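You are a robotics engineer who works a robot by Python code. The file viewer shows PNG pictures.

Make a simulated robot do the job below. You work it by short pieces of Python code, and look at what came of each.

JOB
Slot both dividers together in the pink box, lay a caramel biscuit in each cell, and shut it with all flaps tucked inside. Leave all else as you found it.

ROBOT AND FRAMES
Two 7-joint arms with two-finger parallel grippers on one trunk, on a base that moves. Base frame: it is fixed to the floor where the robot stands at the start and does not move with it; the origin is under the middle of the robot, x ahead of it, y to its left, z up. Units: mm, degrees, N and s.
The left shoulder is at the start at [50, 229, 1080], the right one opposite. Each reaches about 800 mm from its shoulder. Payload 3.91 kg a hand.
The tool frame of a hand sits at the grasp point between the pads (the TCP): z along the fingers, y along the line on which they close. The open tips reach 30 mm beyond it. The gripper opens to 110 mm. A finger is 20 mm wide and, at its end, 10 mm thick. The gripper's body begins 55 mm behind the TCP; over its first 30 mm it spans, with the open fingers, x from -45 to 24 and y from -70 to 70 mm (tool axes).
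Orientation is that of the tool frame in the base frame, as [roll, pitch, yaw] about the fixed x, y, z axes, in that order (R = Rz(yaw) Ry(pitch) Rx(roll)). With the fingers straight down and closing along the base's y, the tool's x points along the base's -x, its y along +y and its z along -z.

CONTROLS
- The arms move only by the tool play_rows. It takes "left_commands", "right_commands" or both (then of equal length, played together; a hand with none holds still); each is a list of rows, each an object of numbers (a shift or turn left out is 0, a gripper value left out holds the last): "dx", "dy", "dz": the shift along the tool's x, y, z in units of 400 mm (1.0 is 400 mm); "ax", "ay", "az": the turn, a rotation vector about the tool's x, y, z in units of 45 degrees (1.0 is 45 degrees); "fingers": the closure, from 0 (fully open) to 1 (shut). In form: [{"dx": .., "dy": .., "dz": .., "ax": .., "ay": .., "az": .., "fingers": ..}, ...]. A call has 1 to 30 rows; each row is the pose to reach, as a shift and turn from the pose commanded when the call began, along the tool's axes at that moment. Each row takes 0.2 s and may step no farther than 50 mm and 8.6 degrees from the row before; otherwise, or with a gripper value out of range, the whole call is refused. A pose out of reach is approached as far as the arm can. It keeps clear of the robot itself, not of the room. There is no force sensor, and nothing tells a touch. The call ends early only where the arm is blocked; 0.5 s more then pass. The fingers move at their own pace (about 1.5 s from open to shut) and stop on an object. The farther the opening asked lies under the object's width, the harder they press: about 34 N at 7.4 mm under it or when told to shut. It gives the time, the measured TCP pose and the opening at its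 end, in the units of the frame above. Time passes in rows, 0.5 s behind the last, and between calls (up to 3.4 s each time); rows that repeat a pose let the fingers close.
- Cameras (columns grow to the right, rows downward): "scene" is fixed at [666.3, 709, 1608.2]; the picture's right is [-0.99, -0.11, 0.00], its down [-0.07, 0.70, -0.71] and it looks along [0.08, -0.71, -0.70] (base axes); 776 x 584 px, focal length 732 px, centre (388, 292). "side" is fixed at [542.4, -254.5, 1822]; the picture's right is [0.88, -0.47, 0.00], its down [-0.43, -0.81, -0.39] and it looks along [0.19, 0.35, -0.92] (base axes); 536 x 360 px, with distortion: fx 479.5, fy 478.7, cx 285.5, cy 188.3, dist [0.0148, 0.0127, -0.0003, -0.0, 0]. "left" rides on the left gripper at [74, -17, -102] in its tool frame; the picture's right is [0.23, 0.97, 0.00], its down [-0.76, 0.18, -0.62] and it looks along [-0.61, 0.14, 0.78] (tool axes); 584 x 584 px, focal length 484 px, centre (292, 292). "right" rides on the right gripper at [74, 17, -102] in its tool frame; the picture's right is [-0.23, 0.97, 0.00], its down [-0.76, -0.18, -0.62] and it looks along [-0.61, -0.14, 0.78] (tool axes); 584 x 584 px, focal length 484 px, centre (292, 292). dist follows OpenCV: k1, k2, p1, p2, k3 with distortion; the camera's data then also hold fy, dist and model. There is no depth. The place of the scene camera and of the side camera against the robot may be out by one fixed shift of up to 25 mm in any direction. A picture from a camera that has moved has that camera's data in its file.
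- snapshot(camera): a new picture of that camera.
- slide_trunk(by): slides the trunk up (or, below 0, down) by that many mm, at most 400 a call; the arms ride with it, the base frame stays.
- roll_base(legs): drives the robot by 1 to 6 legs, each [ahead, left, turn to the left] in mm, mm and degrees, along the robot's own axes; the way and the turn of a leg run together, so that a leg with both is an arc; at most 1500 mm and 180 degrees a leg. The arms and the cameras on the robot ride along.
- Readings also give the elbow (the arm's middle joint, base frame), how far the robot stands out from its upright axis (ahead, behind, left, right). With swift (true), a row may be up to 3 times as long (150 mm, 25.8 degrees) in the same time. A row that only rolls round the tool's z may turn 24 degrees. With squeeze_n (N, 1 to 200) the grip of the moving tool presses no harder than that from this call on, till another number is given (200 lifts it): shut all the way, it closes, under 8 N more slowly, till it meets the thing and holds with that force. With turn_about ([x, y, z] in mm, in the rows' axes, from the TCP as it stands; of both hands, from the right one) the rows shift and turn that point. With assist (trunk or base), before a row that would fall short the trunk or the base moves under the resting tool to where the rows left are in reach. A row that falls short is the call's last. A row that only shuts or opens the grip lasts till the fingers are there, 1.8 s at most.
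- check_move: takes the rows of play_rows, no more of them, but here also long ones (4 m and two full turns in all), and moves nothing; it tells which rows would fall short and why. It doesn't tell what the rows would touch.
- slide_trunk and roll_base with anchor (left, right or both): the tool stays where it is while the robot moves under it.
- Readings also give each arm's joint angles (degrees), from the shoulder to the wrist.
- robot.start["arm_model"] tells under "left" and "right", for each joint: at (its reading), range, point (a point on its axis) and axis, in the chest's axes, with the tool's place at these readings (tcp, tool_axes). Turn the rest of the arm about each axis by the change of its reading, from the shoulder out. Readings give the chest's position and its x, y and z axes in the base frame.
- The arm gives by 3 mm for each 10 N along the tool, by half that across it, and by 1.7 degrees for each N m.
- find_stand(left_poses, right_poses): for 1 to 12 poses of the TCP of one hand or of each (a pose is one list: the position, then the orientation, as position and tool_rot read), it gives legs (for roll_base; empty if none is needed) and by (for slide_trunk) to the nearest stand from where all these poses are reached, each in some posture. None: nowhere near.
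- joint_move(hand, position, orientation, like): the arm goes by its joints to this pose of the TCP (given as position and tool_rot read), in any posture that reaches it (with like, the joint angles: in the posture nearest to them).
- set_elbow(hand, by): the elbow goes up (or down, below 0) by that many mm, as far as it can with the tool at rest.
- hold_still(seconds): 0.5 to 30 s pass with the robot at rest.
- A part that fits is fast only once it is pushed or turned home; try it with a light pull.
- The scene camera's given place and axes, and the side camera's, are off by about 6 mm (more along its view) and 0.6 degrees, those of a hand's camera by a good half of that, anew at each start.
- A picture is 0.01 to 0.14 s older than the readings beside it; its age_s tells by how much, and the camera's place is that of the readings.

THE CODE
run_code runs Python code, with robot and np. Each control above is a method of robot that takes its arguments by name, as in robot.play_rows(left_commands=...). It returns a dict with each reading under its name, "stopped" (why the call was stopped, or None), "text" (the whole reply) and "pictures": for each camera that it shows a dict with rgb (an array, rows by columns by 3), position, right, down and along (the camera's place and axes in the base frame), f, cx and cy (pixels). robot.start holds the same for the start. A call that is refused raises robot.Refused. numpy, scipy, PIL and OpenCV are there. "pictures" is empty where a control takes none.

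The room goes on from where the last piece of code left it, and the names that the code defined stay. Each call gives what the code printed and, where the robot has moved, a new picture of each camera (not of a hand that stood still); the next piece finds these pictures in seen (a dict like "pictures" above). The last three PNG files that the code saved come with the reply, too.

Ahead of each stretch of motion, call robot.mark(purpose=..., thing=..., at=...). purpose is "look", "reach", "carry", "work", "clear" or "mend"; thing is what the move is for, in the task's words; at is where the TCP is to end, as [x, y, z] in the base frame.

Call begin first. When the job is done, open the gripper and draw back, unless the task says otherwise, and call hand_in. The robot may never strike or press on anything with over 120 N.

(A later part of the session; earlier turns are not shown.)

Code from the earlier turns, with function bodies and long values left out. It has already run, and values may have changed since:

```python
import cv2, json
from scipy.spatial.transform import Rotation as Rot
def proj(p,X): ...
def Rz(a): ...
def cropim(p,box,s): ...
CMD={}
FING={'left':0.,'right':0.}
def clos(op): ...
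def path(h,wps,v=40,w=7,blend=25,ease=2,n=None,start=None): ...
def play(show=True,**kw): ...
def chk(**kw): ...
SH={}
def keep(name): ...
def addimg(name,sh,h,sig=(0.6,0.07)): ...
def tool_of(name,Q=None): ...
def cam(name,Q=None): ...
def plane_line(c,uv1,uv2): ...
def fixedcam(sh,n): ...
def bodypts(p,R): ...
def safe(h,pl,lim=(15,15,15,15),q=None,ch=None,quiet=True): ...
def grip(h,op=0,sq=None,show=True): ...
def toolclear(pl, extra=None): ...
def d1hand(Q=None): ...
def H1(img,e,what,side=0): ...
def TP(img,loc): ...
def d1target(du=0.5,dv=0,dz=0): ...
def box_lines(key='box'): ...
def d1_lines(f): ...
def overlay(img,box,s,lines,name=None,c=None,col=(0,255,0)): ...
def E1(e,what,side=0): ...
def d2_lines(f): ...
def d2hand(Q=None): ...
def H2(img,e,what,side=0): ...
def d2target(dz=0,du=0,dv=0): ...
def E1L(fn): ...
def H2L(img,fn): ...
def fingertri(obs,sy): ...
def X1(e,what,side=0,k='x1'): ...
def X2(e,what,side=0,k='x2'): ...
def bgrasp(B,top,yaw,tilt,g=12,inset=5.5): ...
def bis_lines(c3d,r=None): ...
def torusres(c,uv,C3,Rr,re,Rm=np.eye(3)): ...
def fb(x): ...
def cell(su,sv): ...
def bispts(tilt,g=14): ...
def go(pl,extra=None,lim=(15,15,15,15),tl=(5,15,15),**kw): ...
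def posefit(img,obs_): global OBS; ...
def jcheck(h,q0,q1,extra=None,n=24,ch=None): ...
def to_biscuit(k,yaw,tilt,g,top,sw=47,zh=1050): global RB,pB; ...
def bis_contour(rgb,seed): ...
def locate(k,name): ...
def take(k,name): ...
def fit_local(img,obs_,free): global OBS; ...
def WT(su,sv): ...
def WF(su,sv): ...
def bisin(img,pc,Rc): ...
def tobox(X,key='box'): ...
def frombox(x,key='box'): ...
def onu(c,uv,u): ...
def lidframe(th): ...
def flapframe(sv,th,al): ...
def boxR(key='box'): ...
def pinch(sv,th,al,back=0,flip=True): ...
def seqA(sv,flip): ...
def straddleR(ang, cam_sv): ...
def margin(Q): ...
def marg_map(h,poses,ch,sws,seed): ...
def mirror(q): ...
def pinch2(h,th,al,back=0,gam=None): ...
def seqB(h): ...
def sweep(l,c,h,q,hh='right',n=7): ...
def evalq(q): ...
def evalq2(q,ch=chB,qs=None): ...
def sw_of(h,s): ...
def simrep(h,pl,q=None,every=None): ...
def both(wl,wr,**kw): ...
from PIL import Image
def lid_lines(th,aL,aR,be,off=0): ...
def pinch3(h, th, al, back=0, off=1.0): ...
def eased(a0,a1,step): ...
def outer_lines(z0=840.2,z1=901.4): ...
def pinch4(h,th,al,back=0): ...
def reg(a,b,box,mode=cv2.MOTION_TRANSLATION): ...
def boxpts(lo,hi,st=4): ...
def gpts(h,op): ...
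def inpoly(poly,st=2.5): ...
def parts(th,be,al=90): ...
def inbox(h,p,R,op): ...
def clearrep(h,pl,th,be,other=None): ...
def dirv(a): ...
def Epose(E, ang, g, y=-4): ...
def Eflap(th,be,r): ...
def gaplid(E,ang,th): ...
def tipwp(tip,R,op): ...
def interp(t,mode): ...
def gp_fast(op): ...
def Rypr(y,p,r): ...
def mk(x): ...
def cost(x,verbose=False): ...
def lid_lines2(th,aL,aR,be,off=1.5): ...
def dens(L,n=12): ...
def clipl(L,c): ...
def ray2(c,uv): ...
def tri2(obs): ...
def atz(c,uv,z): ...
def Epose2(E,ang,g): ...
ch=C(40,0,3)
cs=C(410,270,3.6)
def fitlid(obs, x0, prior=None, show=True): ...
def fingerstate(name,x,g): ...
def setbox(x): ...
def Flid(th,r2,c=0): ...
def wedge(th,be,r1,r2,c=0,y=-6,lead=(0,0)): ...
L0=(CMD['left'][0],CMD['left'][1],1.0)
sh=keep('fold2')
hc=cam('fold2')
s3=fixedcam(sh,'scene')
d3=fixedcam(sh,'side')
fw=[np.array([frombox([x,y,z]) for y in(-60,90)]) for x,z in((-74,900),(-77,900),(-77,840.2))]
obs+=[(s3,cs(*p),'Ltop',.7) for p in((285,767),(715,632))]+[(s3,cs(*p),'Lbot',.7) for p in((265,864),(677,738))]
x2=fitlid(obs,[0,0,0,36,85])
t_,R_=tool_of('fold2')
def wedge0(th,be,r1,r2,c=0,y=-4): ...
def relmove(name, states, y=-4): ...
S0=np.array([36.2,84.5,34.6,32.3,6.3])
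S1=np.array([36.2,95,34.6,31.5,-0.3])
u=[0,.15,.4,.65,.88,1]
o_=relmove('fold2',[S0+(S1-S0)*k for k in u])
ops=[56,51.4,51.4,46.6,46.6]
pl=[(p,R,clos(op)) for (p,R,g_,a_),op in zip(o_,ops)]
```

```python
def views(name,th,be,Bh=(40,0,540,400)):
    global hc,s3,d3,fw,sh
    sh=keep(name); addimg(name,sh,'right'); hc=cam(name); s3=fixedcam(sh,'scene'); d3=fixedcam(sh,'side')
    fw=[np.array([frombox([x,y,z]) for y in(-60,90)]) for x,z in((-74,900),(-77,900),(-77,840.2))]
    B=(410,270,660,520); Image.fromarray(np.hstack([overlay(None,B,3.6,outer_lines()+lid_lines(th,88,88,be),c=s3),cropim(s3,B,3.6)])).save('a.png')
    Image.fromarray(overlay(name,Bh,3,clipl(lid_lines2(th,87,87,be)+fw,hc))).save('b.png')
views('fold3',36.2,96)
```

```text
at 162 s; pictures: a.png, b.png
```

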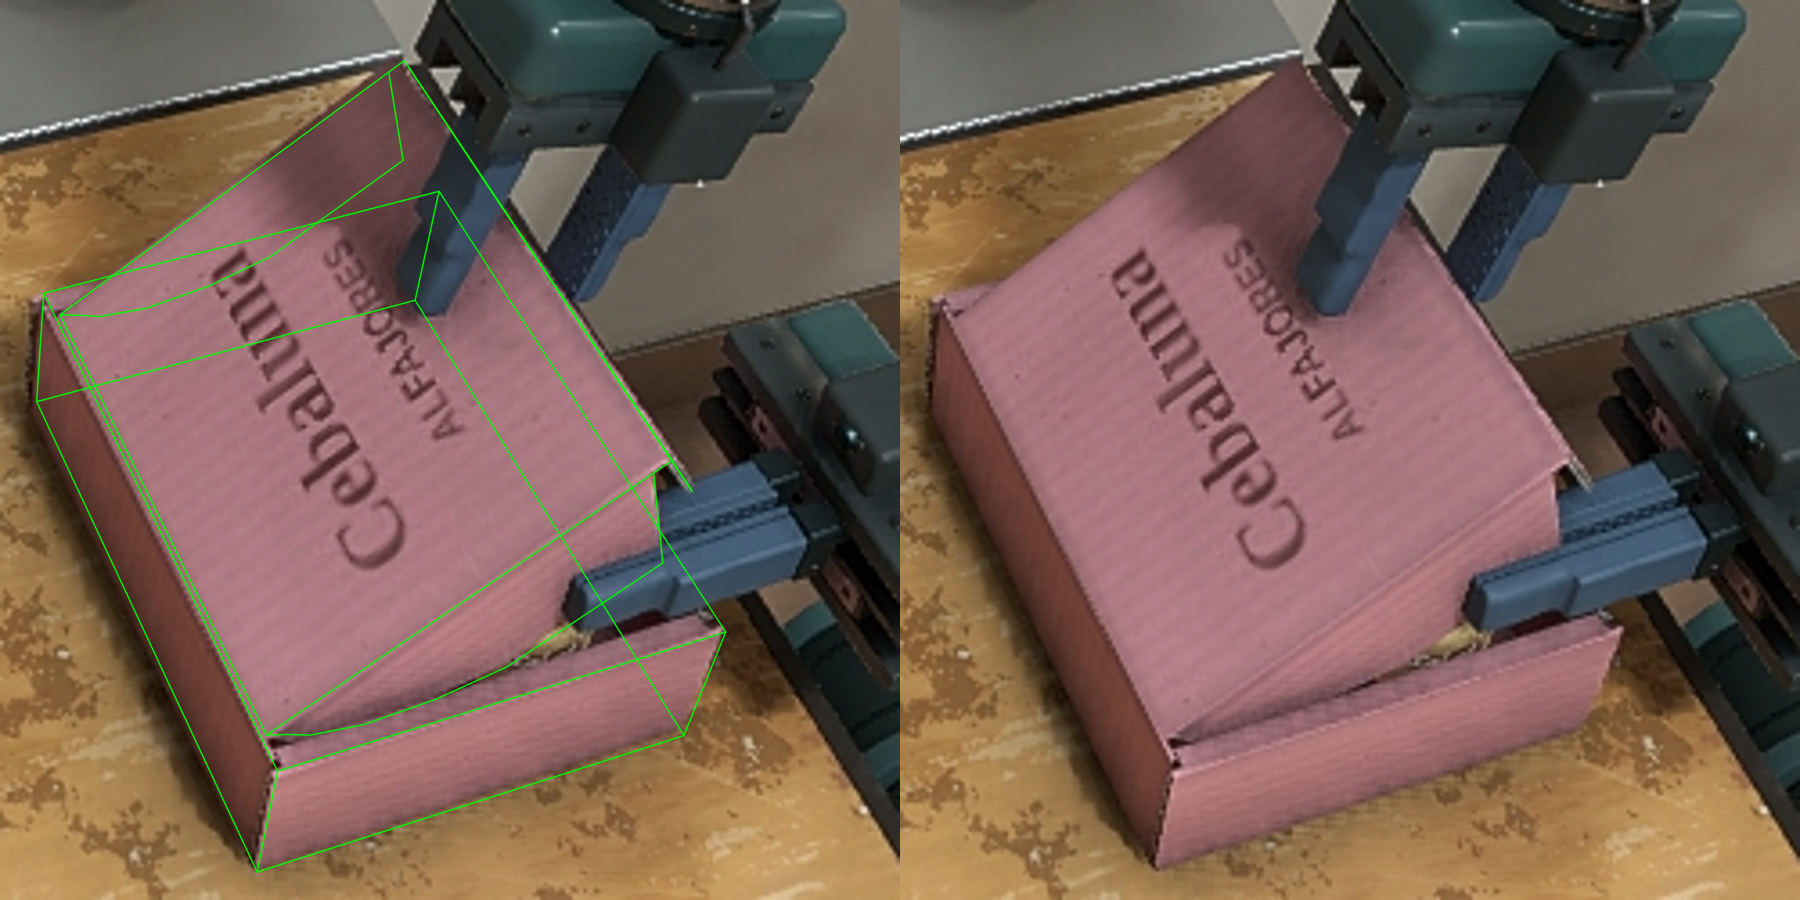

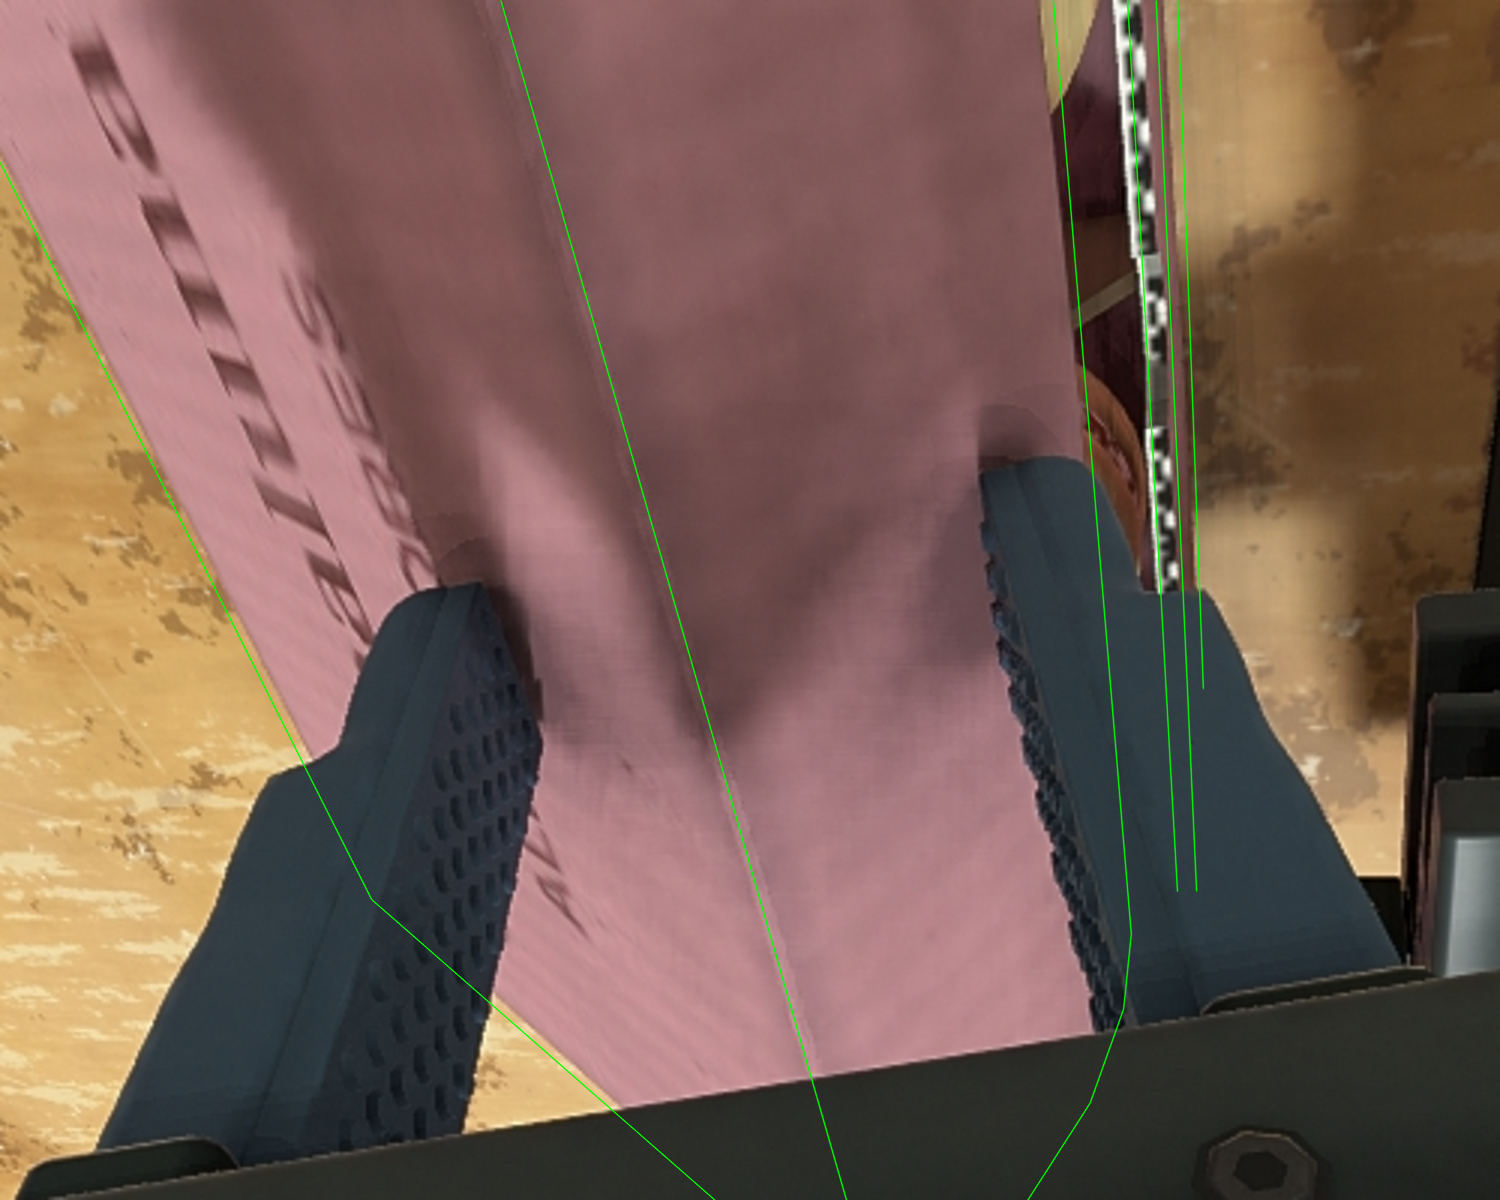

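```python
obs=[(hc,ch(*p),'crease',1) for p in((487,10),(605,410),(716,750),(813,1065))]+[(hc,ch(*p),'tip',1) for p in((1039,10),(1062,230),(1083,450))]
obs+=[(hc,ch(*p),'win',1) for p in((1114,10),(1131,240),(1146,440),(1157,580))]+[(hc,ch(*p),'wout',1) for p in((1143,10),(1157,240),(1170,440),(1180,580))]+[(hc,ch(*p),'fbot',.7) for p in((1163,10),(1196,580))]
obs+=[(s3,cs(*p),'crease',.7) for p in((413,82),(552,290),(666,450))]
obs+=[(s3,cs(*p),'Ltop',.7) for p in((285,768),(715,633))]+[(s3,cs(*p),'Lbot',.7) for p in((265,866),(677,740))]
x3=fitlid(obs,[0,0,0,36,95]); fingerstate('fold3',x3,47.0)
robot.mark(purpose='clear',thing='left side flap of the pink box',at=[float(x) for x in CMD['left'][0]])
r=grip('left',14)
```

```text
dx,dy,dyaw,th,be [ 1.   0.5  0.5 36.3 95.4] res [-0.2 -0.4  0.3  0.6 -0.1  0.   0.  -0.1  0.   0.2  0.4 -0.1  0.   0.2  0.5 -0.3  0.3 -0.8 -1.2 -0.3 -0.7 -0.3 -0.5  1.4]
tip edge [-17.2   5.  972.3] | above lid -0.2 behind crease 31.5 | off flap -33.0 r 1.6
tip edge [-17.2 -13.  972.4] | above lid -0.2 behind crease 31.4 | off flap -32.9 r 1.6
tip edge [-62.7   5.1 960.8] | above lid -36.4 behind crease 1.6 | off flap 0.2 r 34.9
tip edge [-62.8 -12.9 960.8] | above lid -36.4 behind crease 1.5 | off flap 0.2 r 34.9
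t 163.2 stopped None
left T [ 62.98 313.8  934.3 ] rot [-110.6, 87.3, -86.0] op 14.5 q [70.9, 14.6, -112.6, 109.1, -22.2, -103.7, 111.4] elb [ -83.  587. 1041.]
right T [ 70.74 222.76 995.3 ] rot [-165.5, -0.2, -65.0] op 47.0 q [110.6, 25.1, -109.7, 100.1, 92.9, -71.9, -19.0] elb [ -96.  -45. 1241.]
base T [-418.57  299.42] -0.1 chest [-417.49  297.35 1145.4 ] out [530.0, 295.0, 349.0, 408.0]
left meas-cmd [-0.22  0.61  1.27] [-0.06 -0.12 -0.16]
at 163 s; pictures: scene, left, side
```

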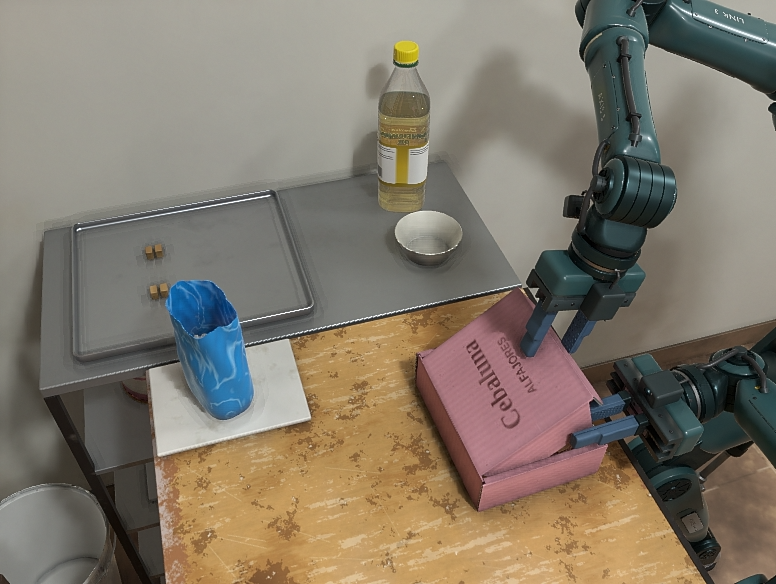

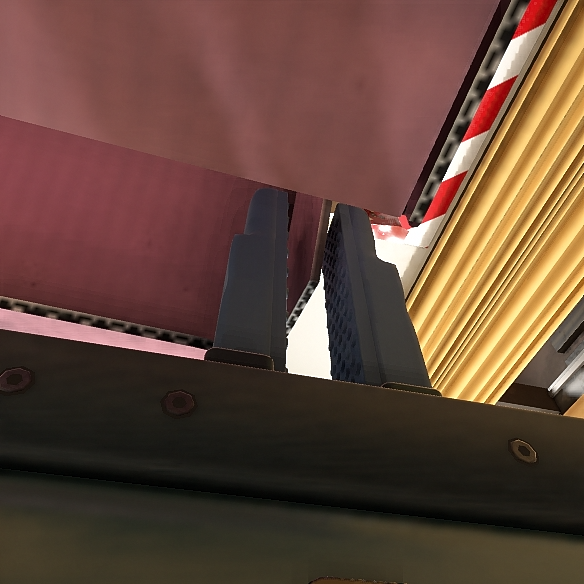

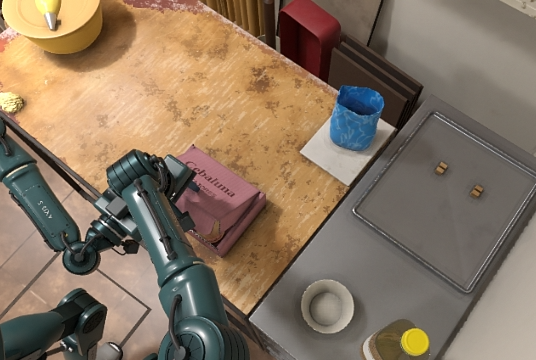

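```python
setbox(x3)
seen=dict(seen); seen['right']=robot.snapshot(camera='right')['pictures']['right']
views('fold4',36.2,95)
sA=fixedcam(SH['fold3'],'scene')
Image.fromarray(np.vstack([cropim(sA,(470,385,630,520),6),cropim(s3,(470,385,630,520),6)])).save('c.png')
```

```text
box [118.56 230.25   2.55]
at 163 s; pictures: a.png, b.png, c.png
```

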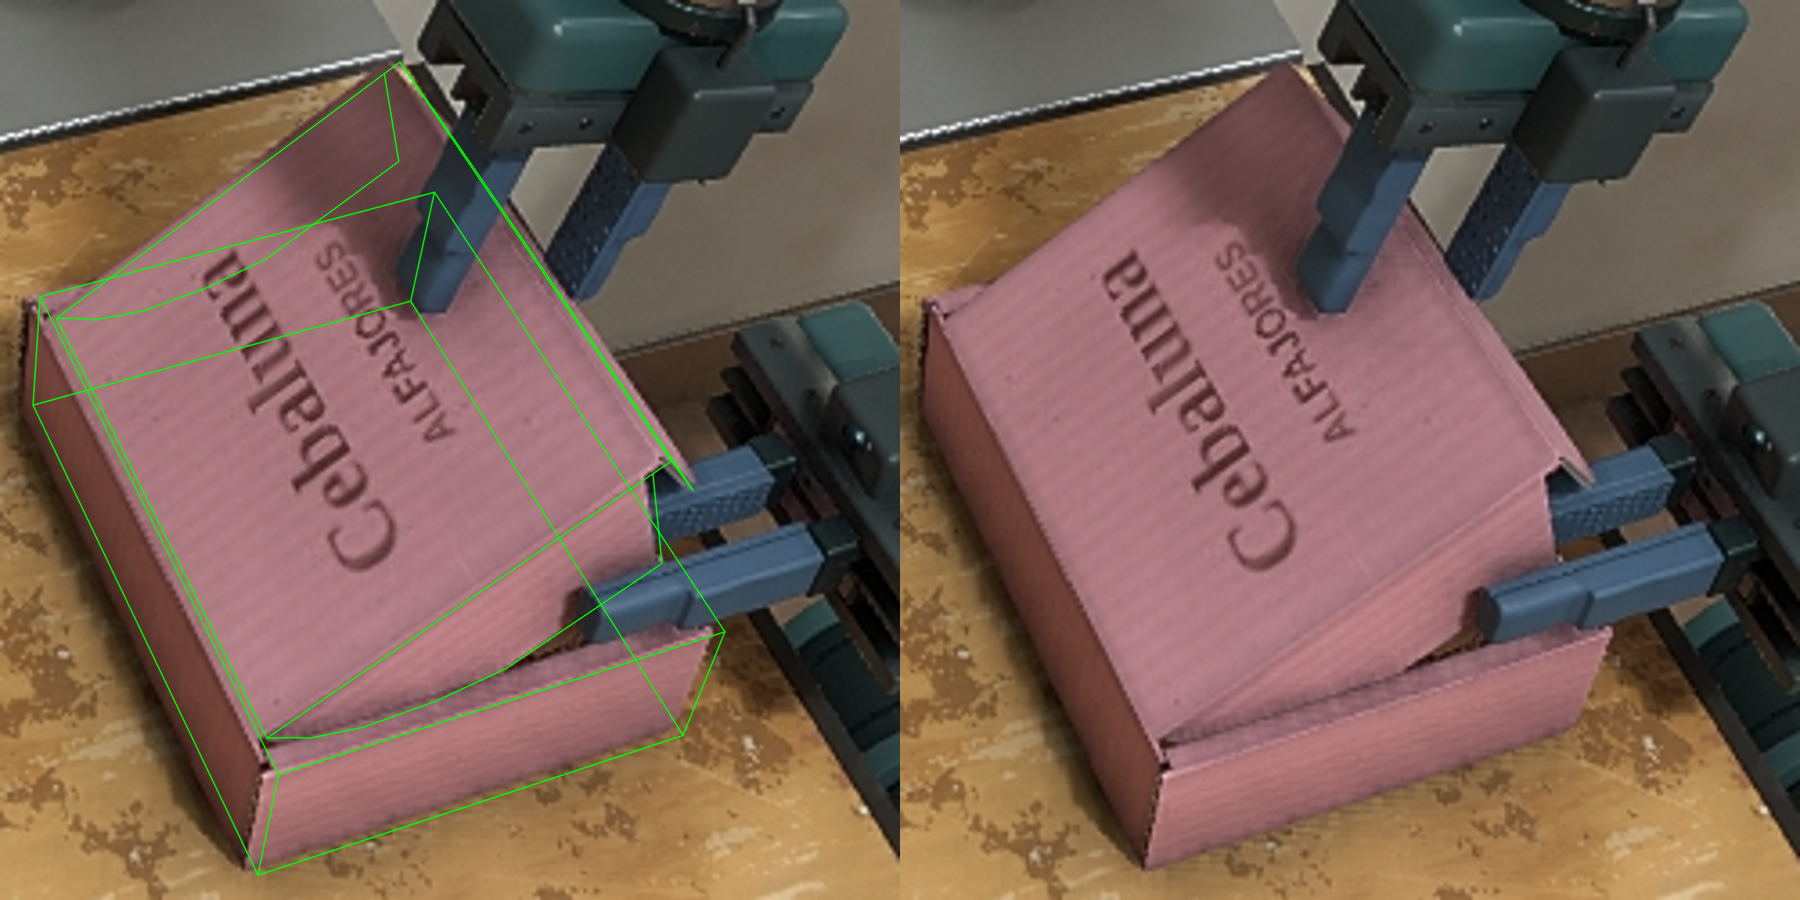

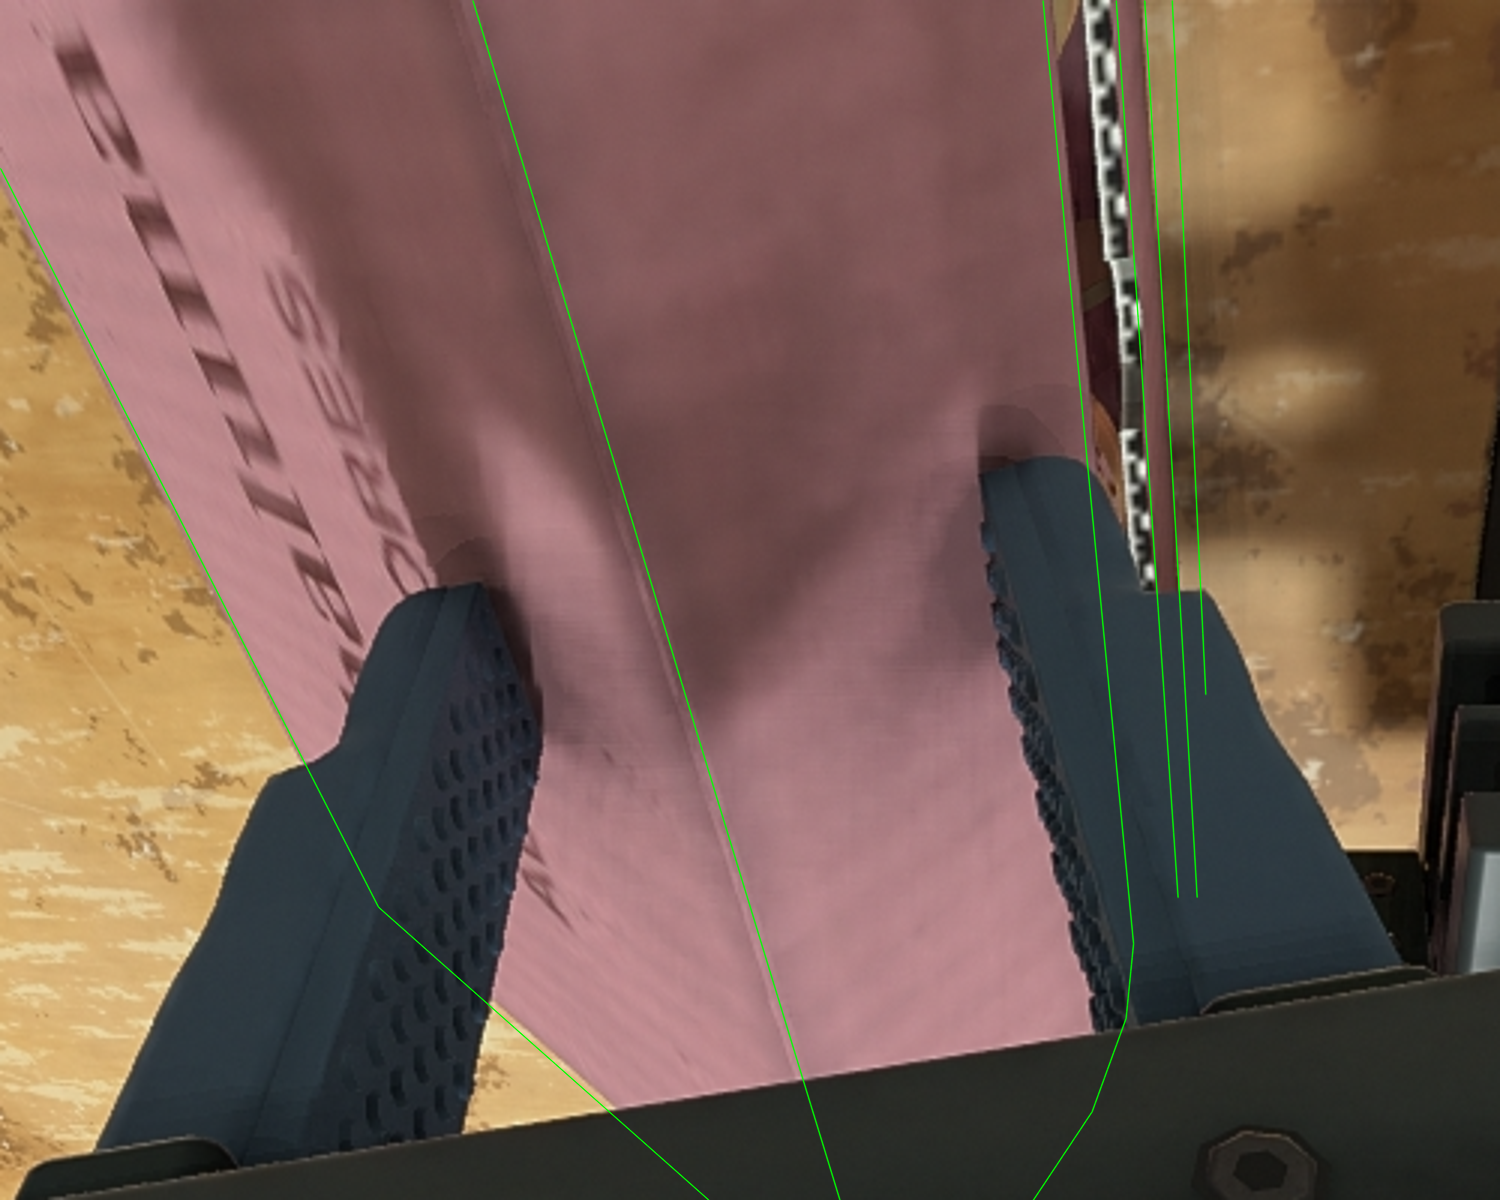

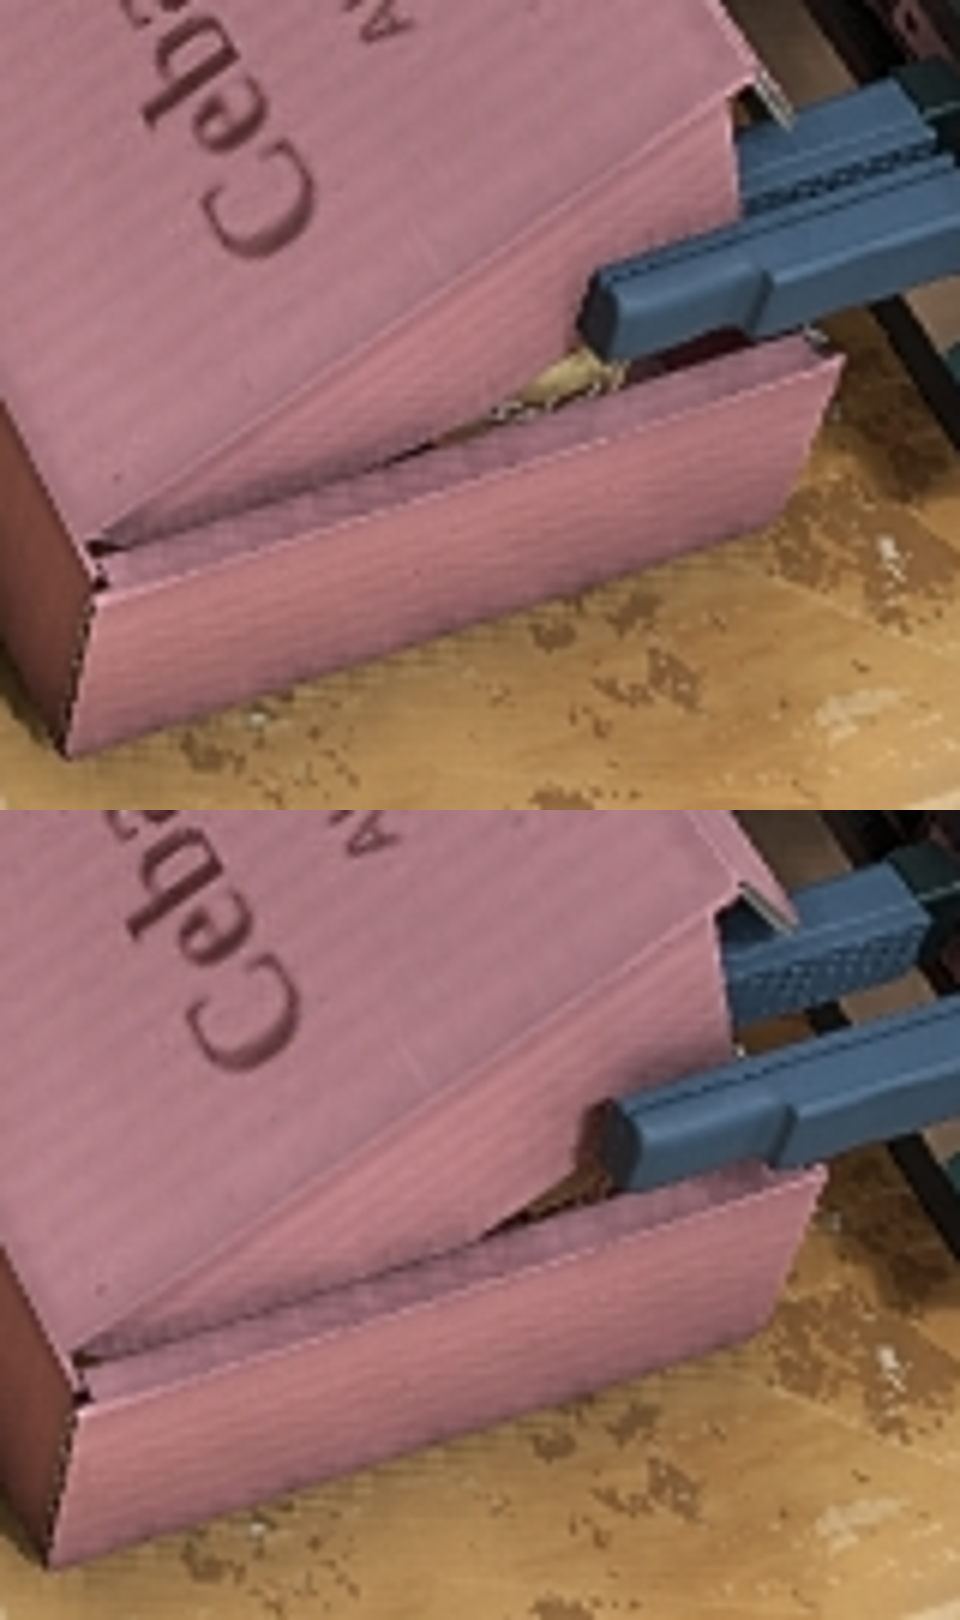

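```python
obs=[(hc,ch(*p),'crease',1) for p in((467,10),(585,400),(690,735),(798,1070))]+[(hc,ch(*p),'tip',1) for p in((1052,10),(1076,230),(1098,450))]
obs+=[(hc,ch(*p),'win',1) for p in((1082,10),(1102,240),(1120,440),(1137,570))]+[(hc,ch(*p),'wout',1) for p in((1112,10),(1130,240),(1145,440),(1156,580))]+[(hc,ch(*p),'fbot',.7) for p in((1144,10),(1178,580))]
obs+=[(s3,cs(*p),'crease',.7) for p in((403,82),(542,290),(657,450))]
obs+=[(s3,cs(*p),'Ltop',.7) for p in((275,768),(704,634))]+[(s3,cs(*p),'Lbot',.7) for p in((255,867),(667,740))]
x4=fitlid(obs,[0,0,0,36,92]); fingerstate('fold4',x4,47.0); setbox(x4)
pL,RL=CMD['left']; tipL=tobox(pL+30*RL[:,2]); print(tipL)
def RyprL(y,p,r): return boxR()@Rz(y)@Rot.from_euler('y',p,degrees=True).as_matrix()@boxR().T@RL@Rz(r)
dback=boxR().T@RL[:,2]
WL=[tipwp(tipL-48*dback+[0,4,-2],RyprL(-2,0,0),14),tipwp([-70,145,935],RyprL(-11,4,5),24),tipwp([-45,235,990],RyprL(-25,42,22),110)]
plL=path('left',WL,v=[20,28,38],w=7.6)
R_now=(CMD['right'][0],CMD['right'][1],FING['right'])
clearrep('left',plL,x4[3],x4[4],R_now); simrep('left',plL); chk(left=plL)
```

```text
dx,dy,dyaw,th,be [ 3.4 -0.9  0.  35.5 89.8] res [ 0.  -0.2 -0.1  0.3 -0.3  0.   0.2 -0.3 -0.2  0.   0.9 -0.1  0.1  0.2  0.4 -0.1 -0.1 -0.7 -1.1  0.1 -0.8 -0.2 -0.4  1.3]
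tip edge [-20.7   4.6 972.7] | above lid -0.3 behind crease 28.4 | off flap -29.9 r -1.4
tip edge [-20.8 -13.4 972.7] | above lid -0.3 behind crease 28.3 | off flap -29.8 r -1.4
tip edge [-66.2   4.8 960.9] | above lid -36.3 behind crease -1.8 | off flap 0.1 r 34.8
tip edge [-66.3 -13.2 960.9] | above lid -36.3 behind crease -1.9 | off flap 0.2 r 34.8
box [121.94 229.51   2.58]
[-24.93  85.96 932.49]
0 [-30.  86. 932.] op  14 lid  26.5 sL   4.4 sR 135.1 front   2.6 wall  20.4 other  46.7 table   15
1 [-44.  88. 932.] op  14 lid  35.0 sL   4.6 sR 144.3 front   3.1 wall  20.2 other  58.2 table   29
2 [-61.  91. 932.] op  14 lid  45.8 sL   9.2 sR 158.9 front   8.1 wall  20.0 other  67.8 table   47
3 [-71. 104. 932.] op  16 lid  51.2 sL  18.8 sR 172.7 front  13.8 wall  21.1 other  80.8 table   58
4 [-71. 127. 934.] op  21 lid  54.7 sL  27.9 sR 193.3 front  29.2 wall  23.6 other 100.8 table   59
5 [-68. 147. 938.] op  28 lid  59.7 sL  40.8 sR 209.8 front  43.7 wall  36.2 other 117.0 table   61
6 [-64. 162. 946.] op  41 lid  61.2 sL  48.2 sR 218.2 front  50.1 wall  47.5 other 125.1 table   69
7 [-60. 176. 955.] op  55 lid  63.6 sL  55.5 sR 226.0 front  55.9 wall  59.1 other 128.2 table   83
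8 [-56. 191. 963.] op  69 lid  68.8 sL  64.3 sR 234.8 front  63.6 wall  71.1 other 131.3 table  101
9 [-52. 205. 972.] op  83 lid  76.4 sL  74.6 sR 244.8 front  73.3 wall  84.3 other 136.3 table  113
10 [-48. 220. 981.] op  97 lid  86.6 sL  86.5 sR 256.4 front  85.0 wall  99.0 other 143.5 table  120
11 [-46. 231. 988.] op 110 lid  94.4 sL  95.1 sR 264.3 front  93.4 wall 108.9 other 148.7 table  125
12 [-45. 235. 990.] op 110 lid  98.4 sL  99.4 sR 268.8 front  98.0 wall 113.8 other 151.9 table  128
left err 0.0 margin [ 40.  38.  10.   6. 115.   6.  61.] q end [ 130.   55. -137.  132.   49.  -41.   56.] sw 25 elb [-211.  771. 1256.] clear [510. 257. 513. 854.]
every row is in reach
at 163 s; pictures: scene, side
```

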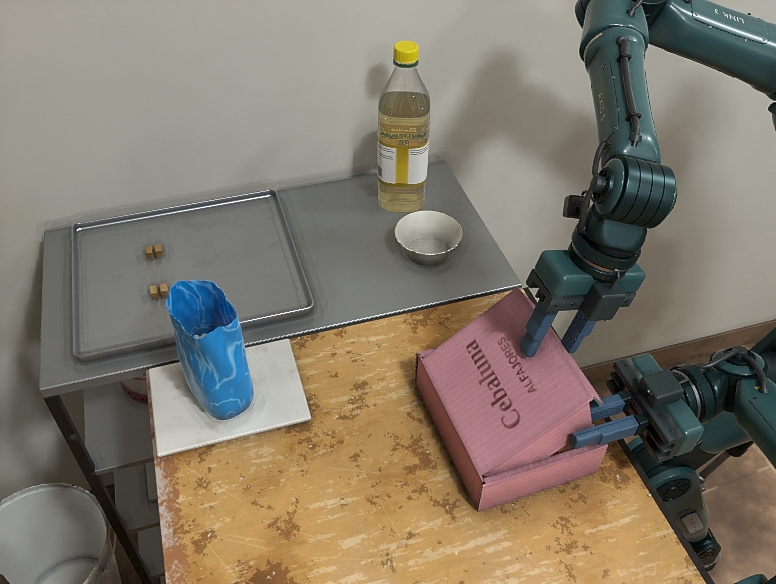

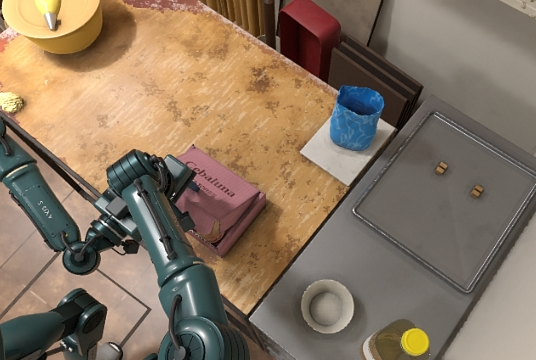

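```python
for w1,a1,w2,a2 in(([-68,140,936],(-8,8,6),[-10,215,985],(-25,42,22)),([-66,140,936],(-6,8,6),[0,200,990],(-15,45,25)),([-66,138,936],(-8,6,4),[5,205,975],(-25,30,15)),([-66,138,936],(-8,6,4),[15,195,985],(-20,35,20))):
    WL=[tipwp(tipL-45*dback+[0,4,-2],RyprL(-1,1,0),14),tipwp(w1,RyprL(*a1),22),tipwp(w2,RyprL(*a2),110)]
    plL=path('left',WL,v=[20,28,34],w=7.6); simrep('left',plL)
clearrep('left',plL,x4[3],x4[4],R_now)
```

```text
left err 0.0 margin [ 51.  38.  20.  10. 113.   6.  61.] q end [ 119.   51. -127.  124.   51.  -42.   52.] sw 22 elb [-179.  756. 1237.] clear [510. 245. 514. 854.]
left err 0.0 margin [ 60.  38.  31.  12. 110.   6.  61.] q end [ 110.   46. -112.  121.   54.  -58.   54.] sw 16 elb [-148.  735. 1216.] clear [510. 224. 514. 854.]
left err 0.0 margin [ 59.  38.  21.  12. 141.   6.  61.] q end [ 111.   52. -126.  125.   21.  -42.   78.] sw 21 elb [-171.  760. 1206.] clear [510. 241. 513. 854.]
left err 0.0 margin [ 59.  38.  26.  13. 129.   6.  61.] q end [ 111.   47. -121.  122.   35.  -48.   69.] sw 20 elb [-153.  740. 1217.] clear [510. 222. 514. 854.]
0 [-30.  86. 932.] op  14 lid  26.7 sL   4.4 sR 135.2 front   2.5 wall  20.4 other  46.8 table   16
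1 [-45.  88. 932.] op  14 lid  35.7 sL   4.4 sR 144.5 front   3.0 wall  20.1 other  58.3 table   31
2 [-62.  93. 932.] op  14 lid  45.7 sL   8.9 sR 160.0 front   8.4 wall  20.2 other  69.6 table   49
3 [-68. 110. 933.] op  17 lid  49.0 sL  16.6 sR 177.8 front  16.4 wall  22.1 other  86.1 table   58
4 [-63. 132. 937.] op  21 lid  50.0 sL  26.8 sR 197.4 front  32.2 wall  28.5 other 100.7 table   59
5 [-51. 148. 945.] op  38 lid  45.6 sL  30.4 sR 204.1 front  36.8 wall  38.0 other 105.1 table   59
6 [-34. 159. 955.] op  56 lid  38.9 sL  32.2 sR 206.6 front  38.9 wall  46.7 other 102.2 table   68
7 [-17. 171. 965.] op  74 lid  37.3 sL  35.9 sR 210.3 front  42.2 wall  55.8 other 102.5 table   85
8 [ -1. 183. 975.] op  92 lid  40.9 sL  40.9 sR 215.3 front  47.8 wall  65.5 other 104.0 table  106
9 [ 11. 192. 982.] op 110 lid  44.1 sL  44.1 sR 218.2 front  51.1 wall  71.8 other 105.1 table  119
10 [ 15. 195. 985.] op 110 lid  48.3 sL  48.3 sR 222.0 front  55.4 wall  76.3 other 108.5 table  122
at 163 s; pictures: none, as the robot has not moved
```

```python
WL=[tipwp(tipL-45*dback+[0,4,-2],RyprL(-1,1,0),14),tipwp([-66,140,936],RyprL(-4,6,4),22),tipwp([-12,262,980],RyprL(-8,32,16),110)]
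plL=path('left',WL,v=[20,28,36],w=7.6); simrep('left',plL); clearrep('left',plL,x4[3],x4[4],R_now); chk(left=plL)
im=s3['rgb'].copy(); p,R,f=plL[-1]
for u_,v_ in proj(s3,gpts('left',110)@R.T+p): cv2.circle(im,(int(u_),int(v_)),1,(0,255,0),-1)
Image.fromarray(im).save('a.png')
```

```text
left err 0.0 margin [ 67.  38.  31.   9. 138.   6.  61.] q end [ 103.   59. -115.  132.   26.  -63.   77.] sw 12 elb [-192.  781. 1177.] clear [510. 257. 513. 854.]
0 [-29.  86. 932.] op  14 lid  26.3 sL   4.4 sR 134.7 front   2.6 wall  20.4 other  46.3 table   15
1 [-42.  88. 932.] op  14 lid  34.1 sL   4.6 sR 142.8 front   2.9 wall  20.2 other  56.1 table   29
2 [-59.  91. 932.] op  14 lid  44.0 sL   6.5 sR 155.9 front   8.0 wall  20.0 other  66.8 table   46
3 [-67. 105. 933.] op  16 lid  48.4 sL  14.9 sR 173.1 front  13.8 wall  21.5 other  80.8 table   57
4 [-66. 127. 935.] op  20 lid  50.3 sL  24.2 sR 193.8 front  29.1 wall  25.4 other  95.8 table   60
5 [-59. 154. 942.] op  32 lid  55.0 sL  40.2 sR 213.3 front  45.9 wall  41.5 other 106.6 table   63
6 [-47. 181. 951.] op  52 lid  62.1 sL  55.5 sR 229.8 front  60.2 wall  59.9 other 116.7 table   71
7 [-35. 209. 961.] op  72 lid  75.1 sL  73.2 sR 247.5 front  75.7 wall  79.9 other 130.2 table   86
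8 [-23. 236. 971.] op  91 lid  91.1 sL  91.1 sR 265.0 front  93.5 wall  99.9 other 144.2 table  104
9 [-15. 255. 978.] op 110 lid 101.5 sL 102.1 sR 275.9 front 104.6 wall 112.6 other 152.7 table  117
10 [-12. 262. 980.] op 110 lid 108.0 sL 108.5 sR 282.5 front 111.2 wall 119.7 other 158.6 table  119
every row is in reach
at 163 s; pictures: scene, side, a.png
```

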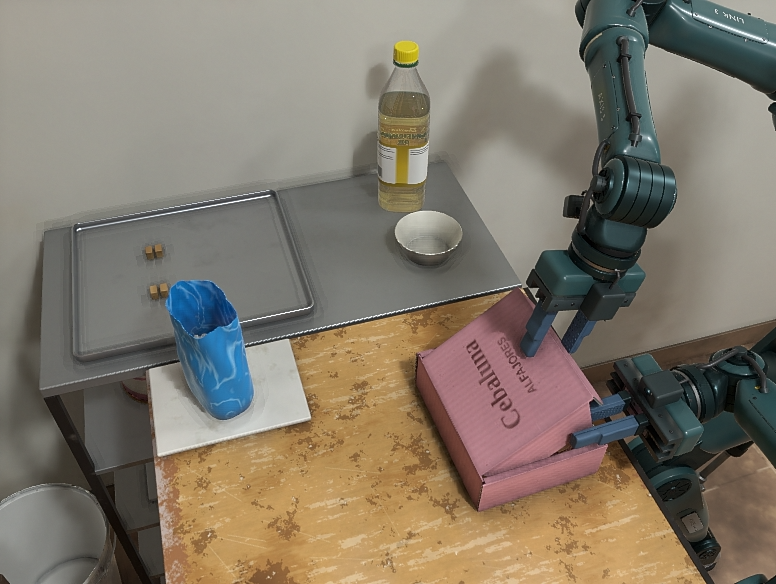

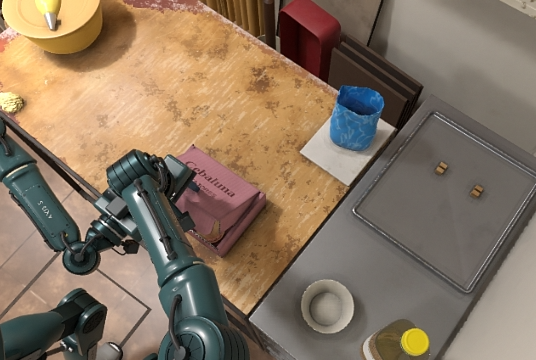

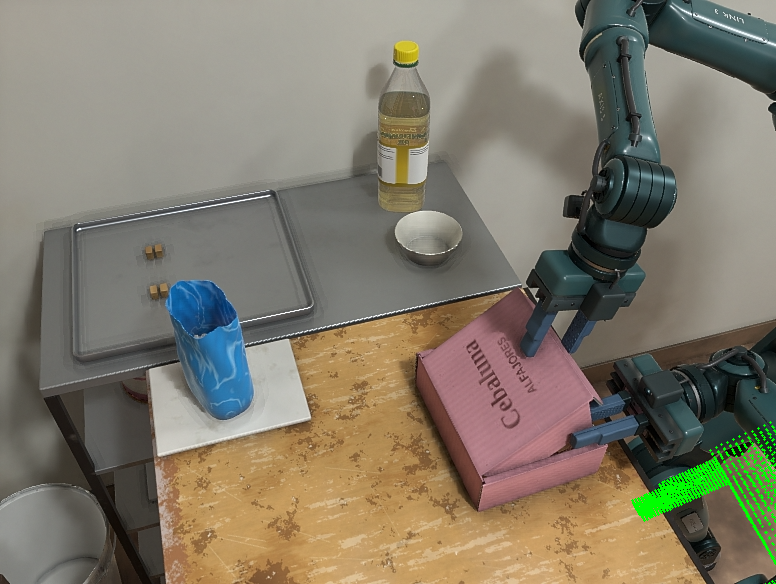

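```python
robot.mark(purpose='clear',thing='left side flap of the pink box',at=[float(x) for x in plL[-1][0]])
r=play(left=plL)
```

```text
t 165.9 stopped None
left T [ 73.83 492.13 996.5 ] rot [160.8, 54.7, 173.4] op 110.0 q [95.6, 59.7, -106.5, 131.9, 26.1, -64.3, 72.8] elb [-193.  785. 1159.]
right T [ 71.12 223.14 995.  ] rot [-165.5, -0.2, -65.0] op 47.0 q [110.7, 25.1, -109.7, 100.0, 92.9, -71.8, -18.9] elb [ -96.  -44. 1241.]
base T [-418.57  299.42] -0.1 chest [-417.61  297.83 1146.2 ] out [534.0, 295.0, 550.0, 408.0]
left meas-cmd [ 0.68 -1.23  0.15] [-0.11  0.01 -0.06]
at 166 s; pictures: scene, left, side
```

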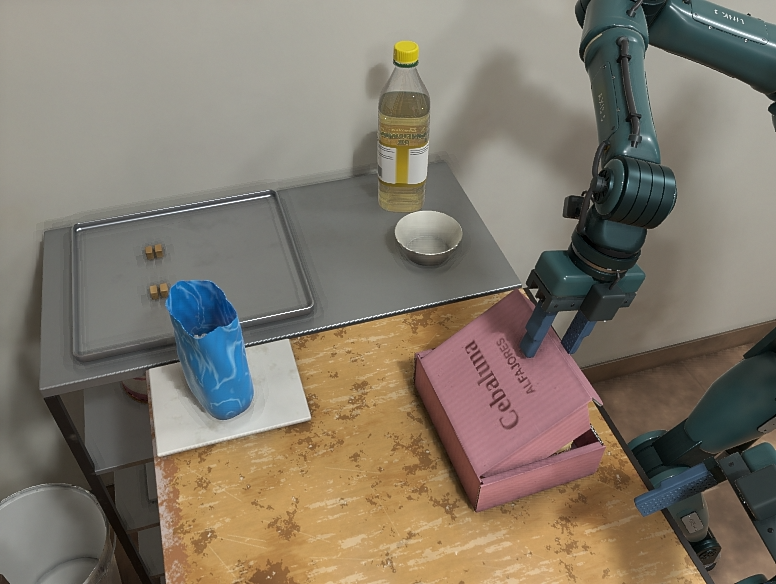

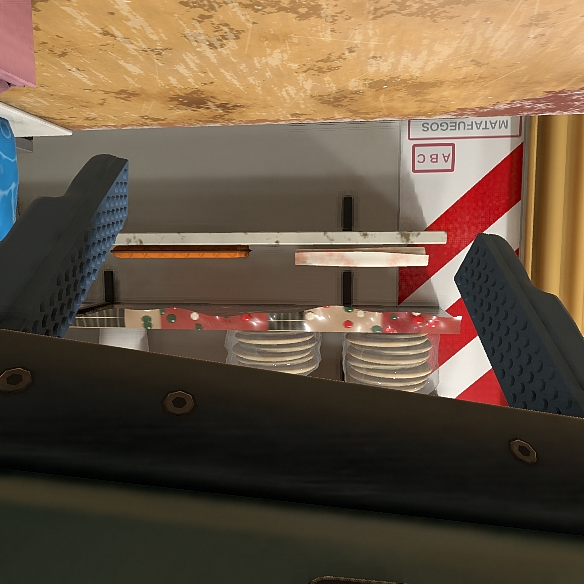

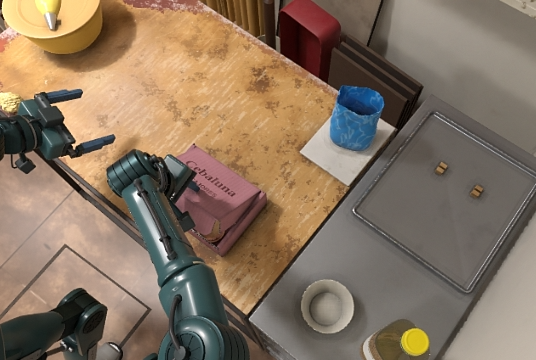

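```python
seen=dict(seen); seen['right']=robot.snapshot(camera='right')['pictures']['right']
views('fold5',35.5,89.8)
```

```text
at 166 s; pictures: a.png, b.png
```

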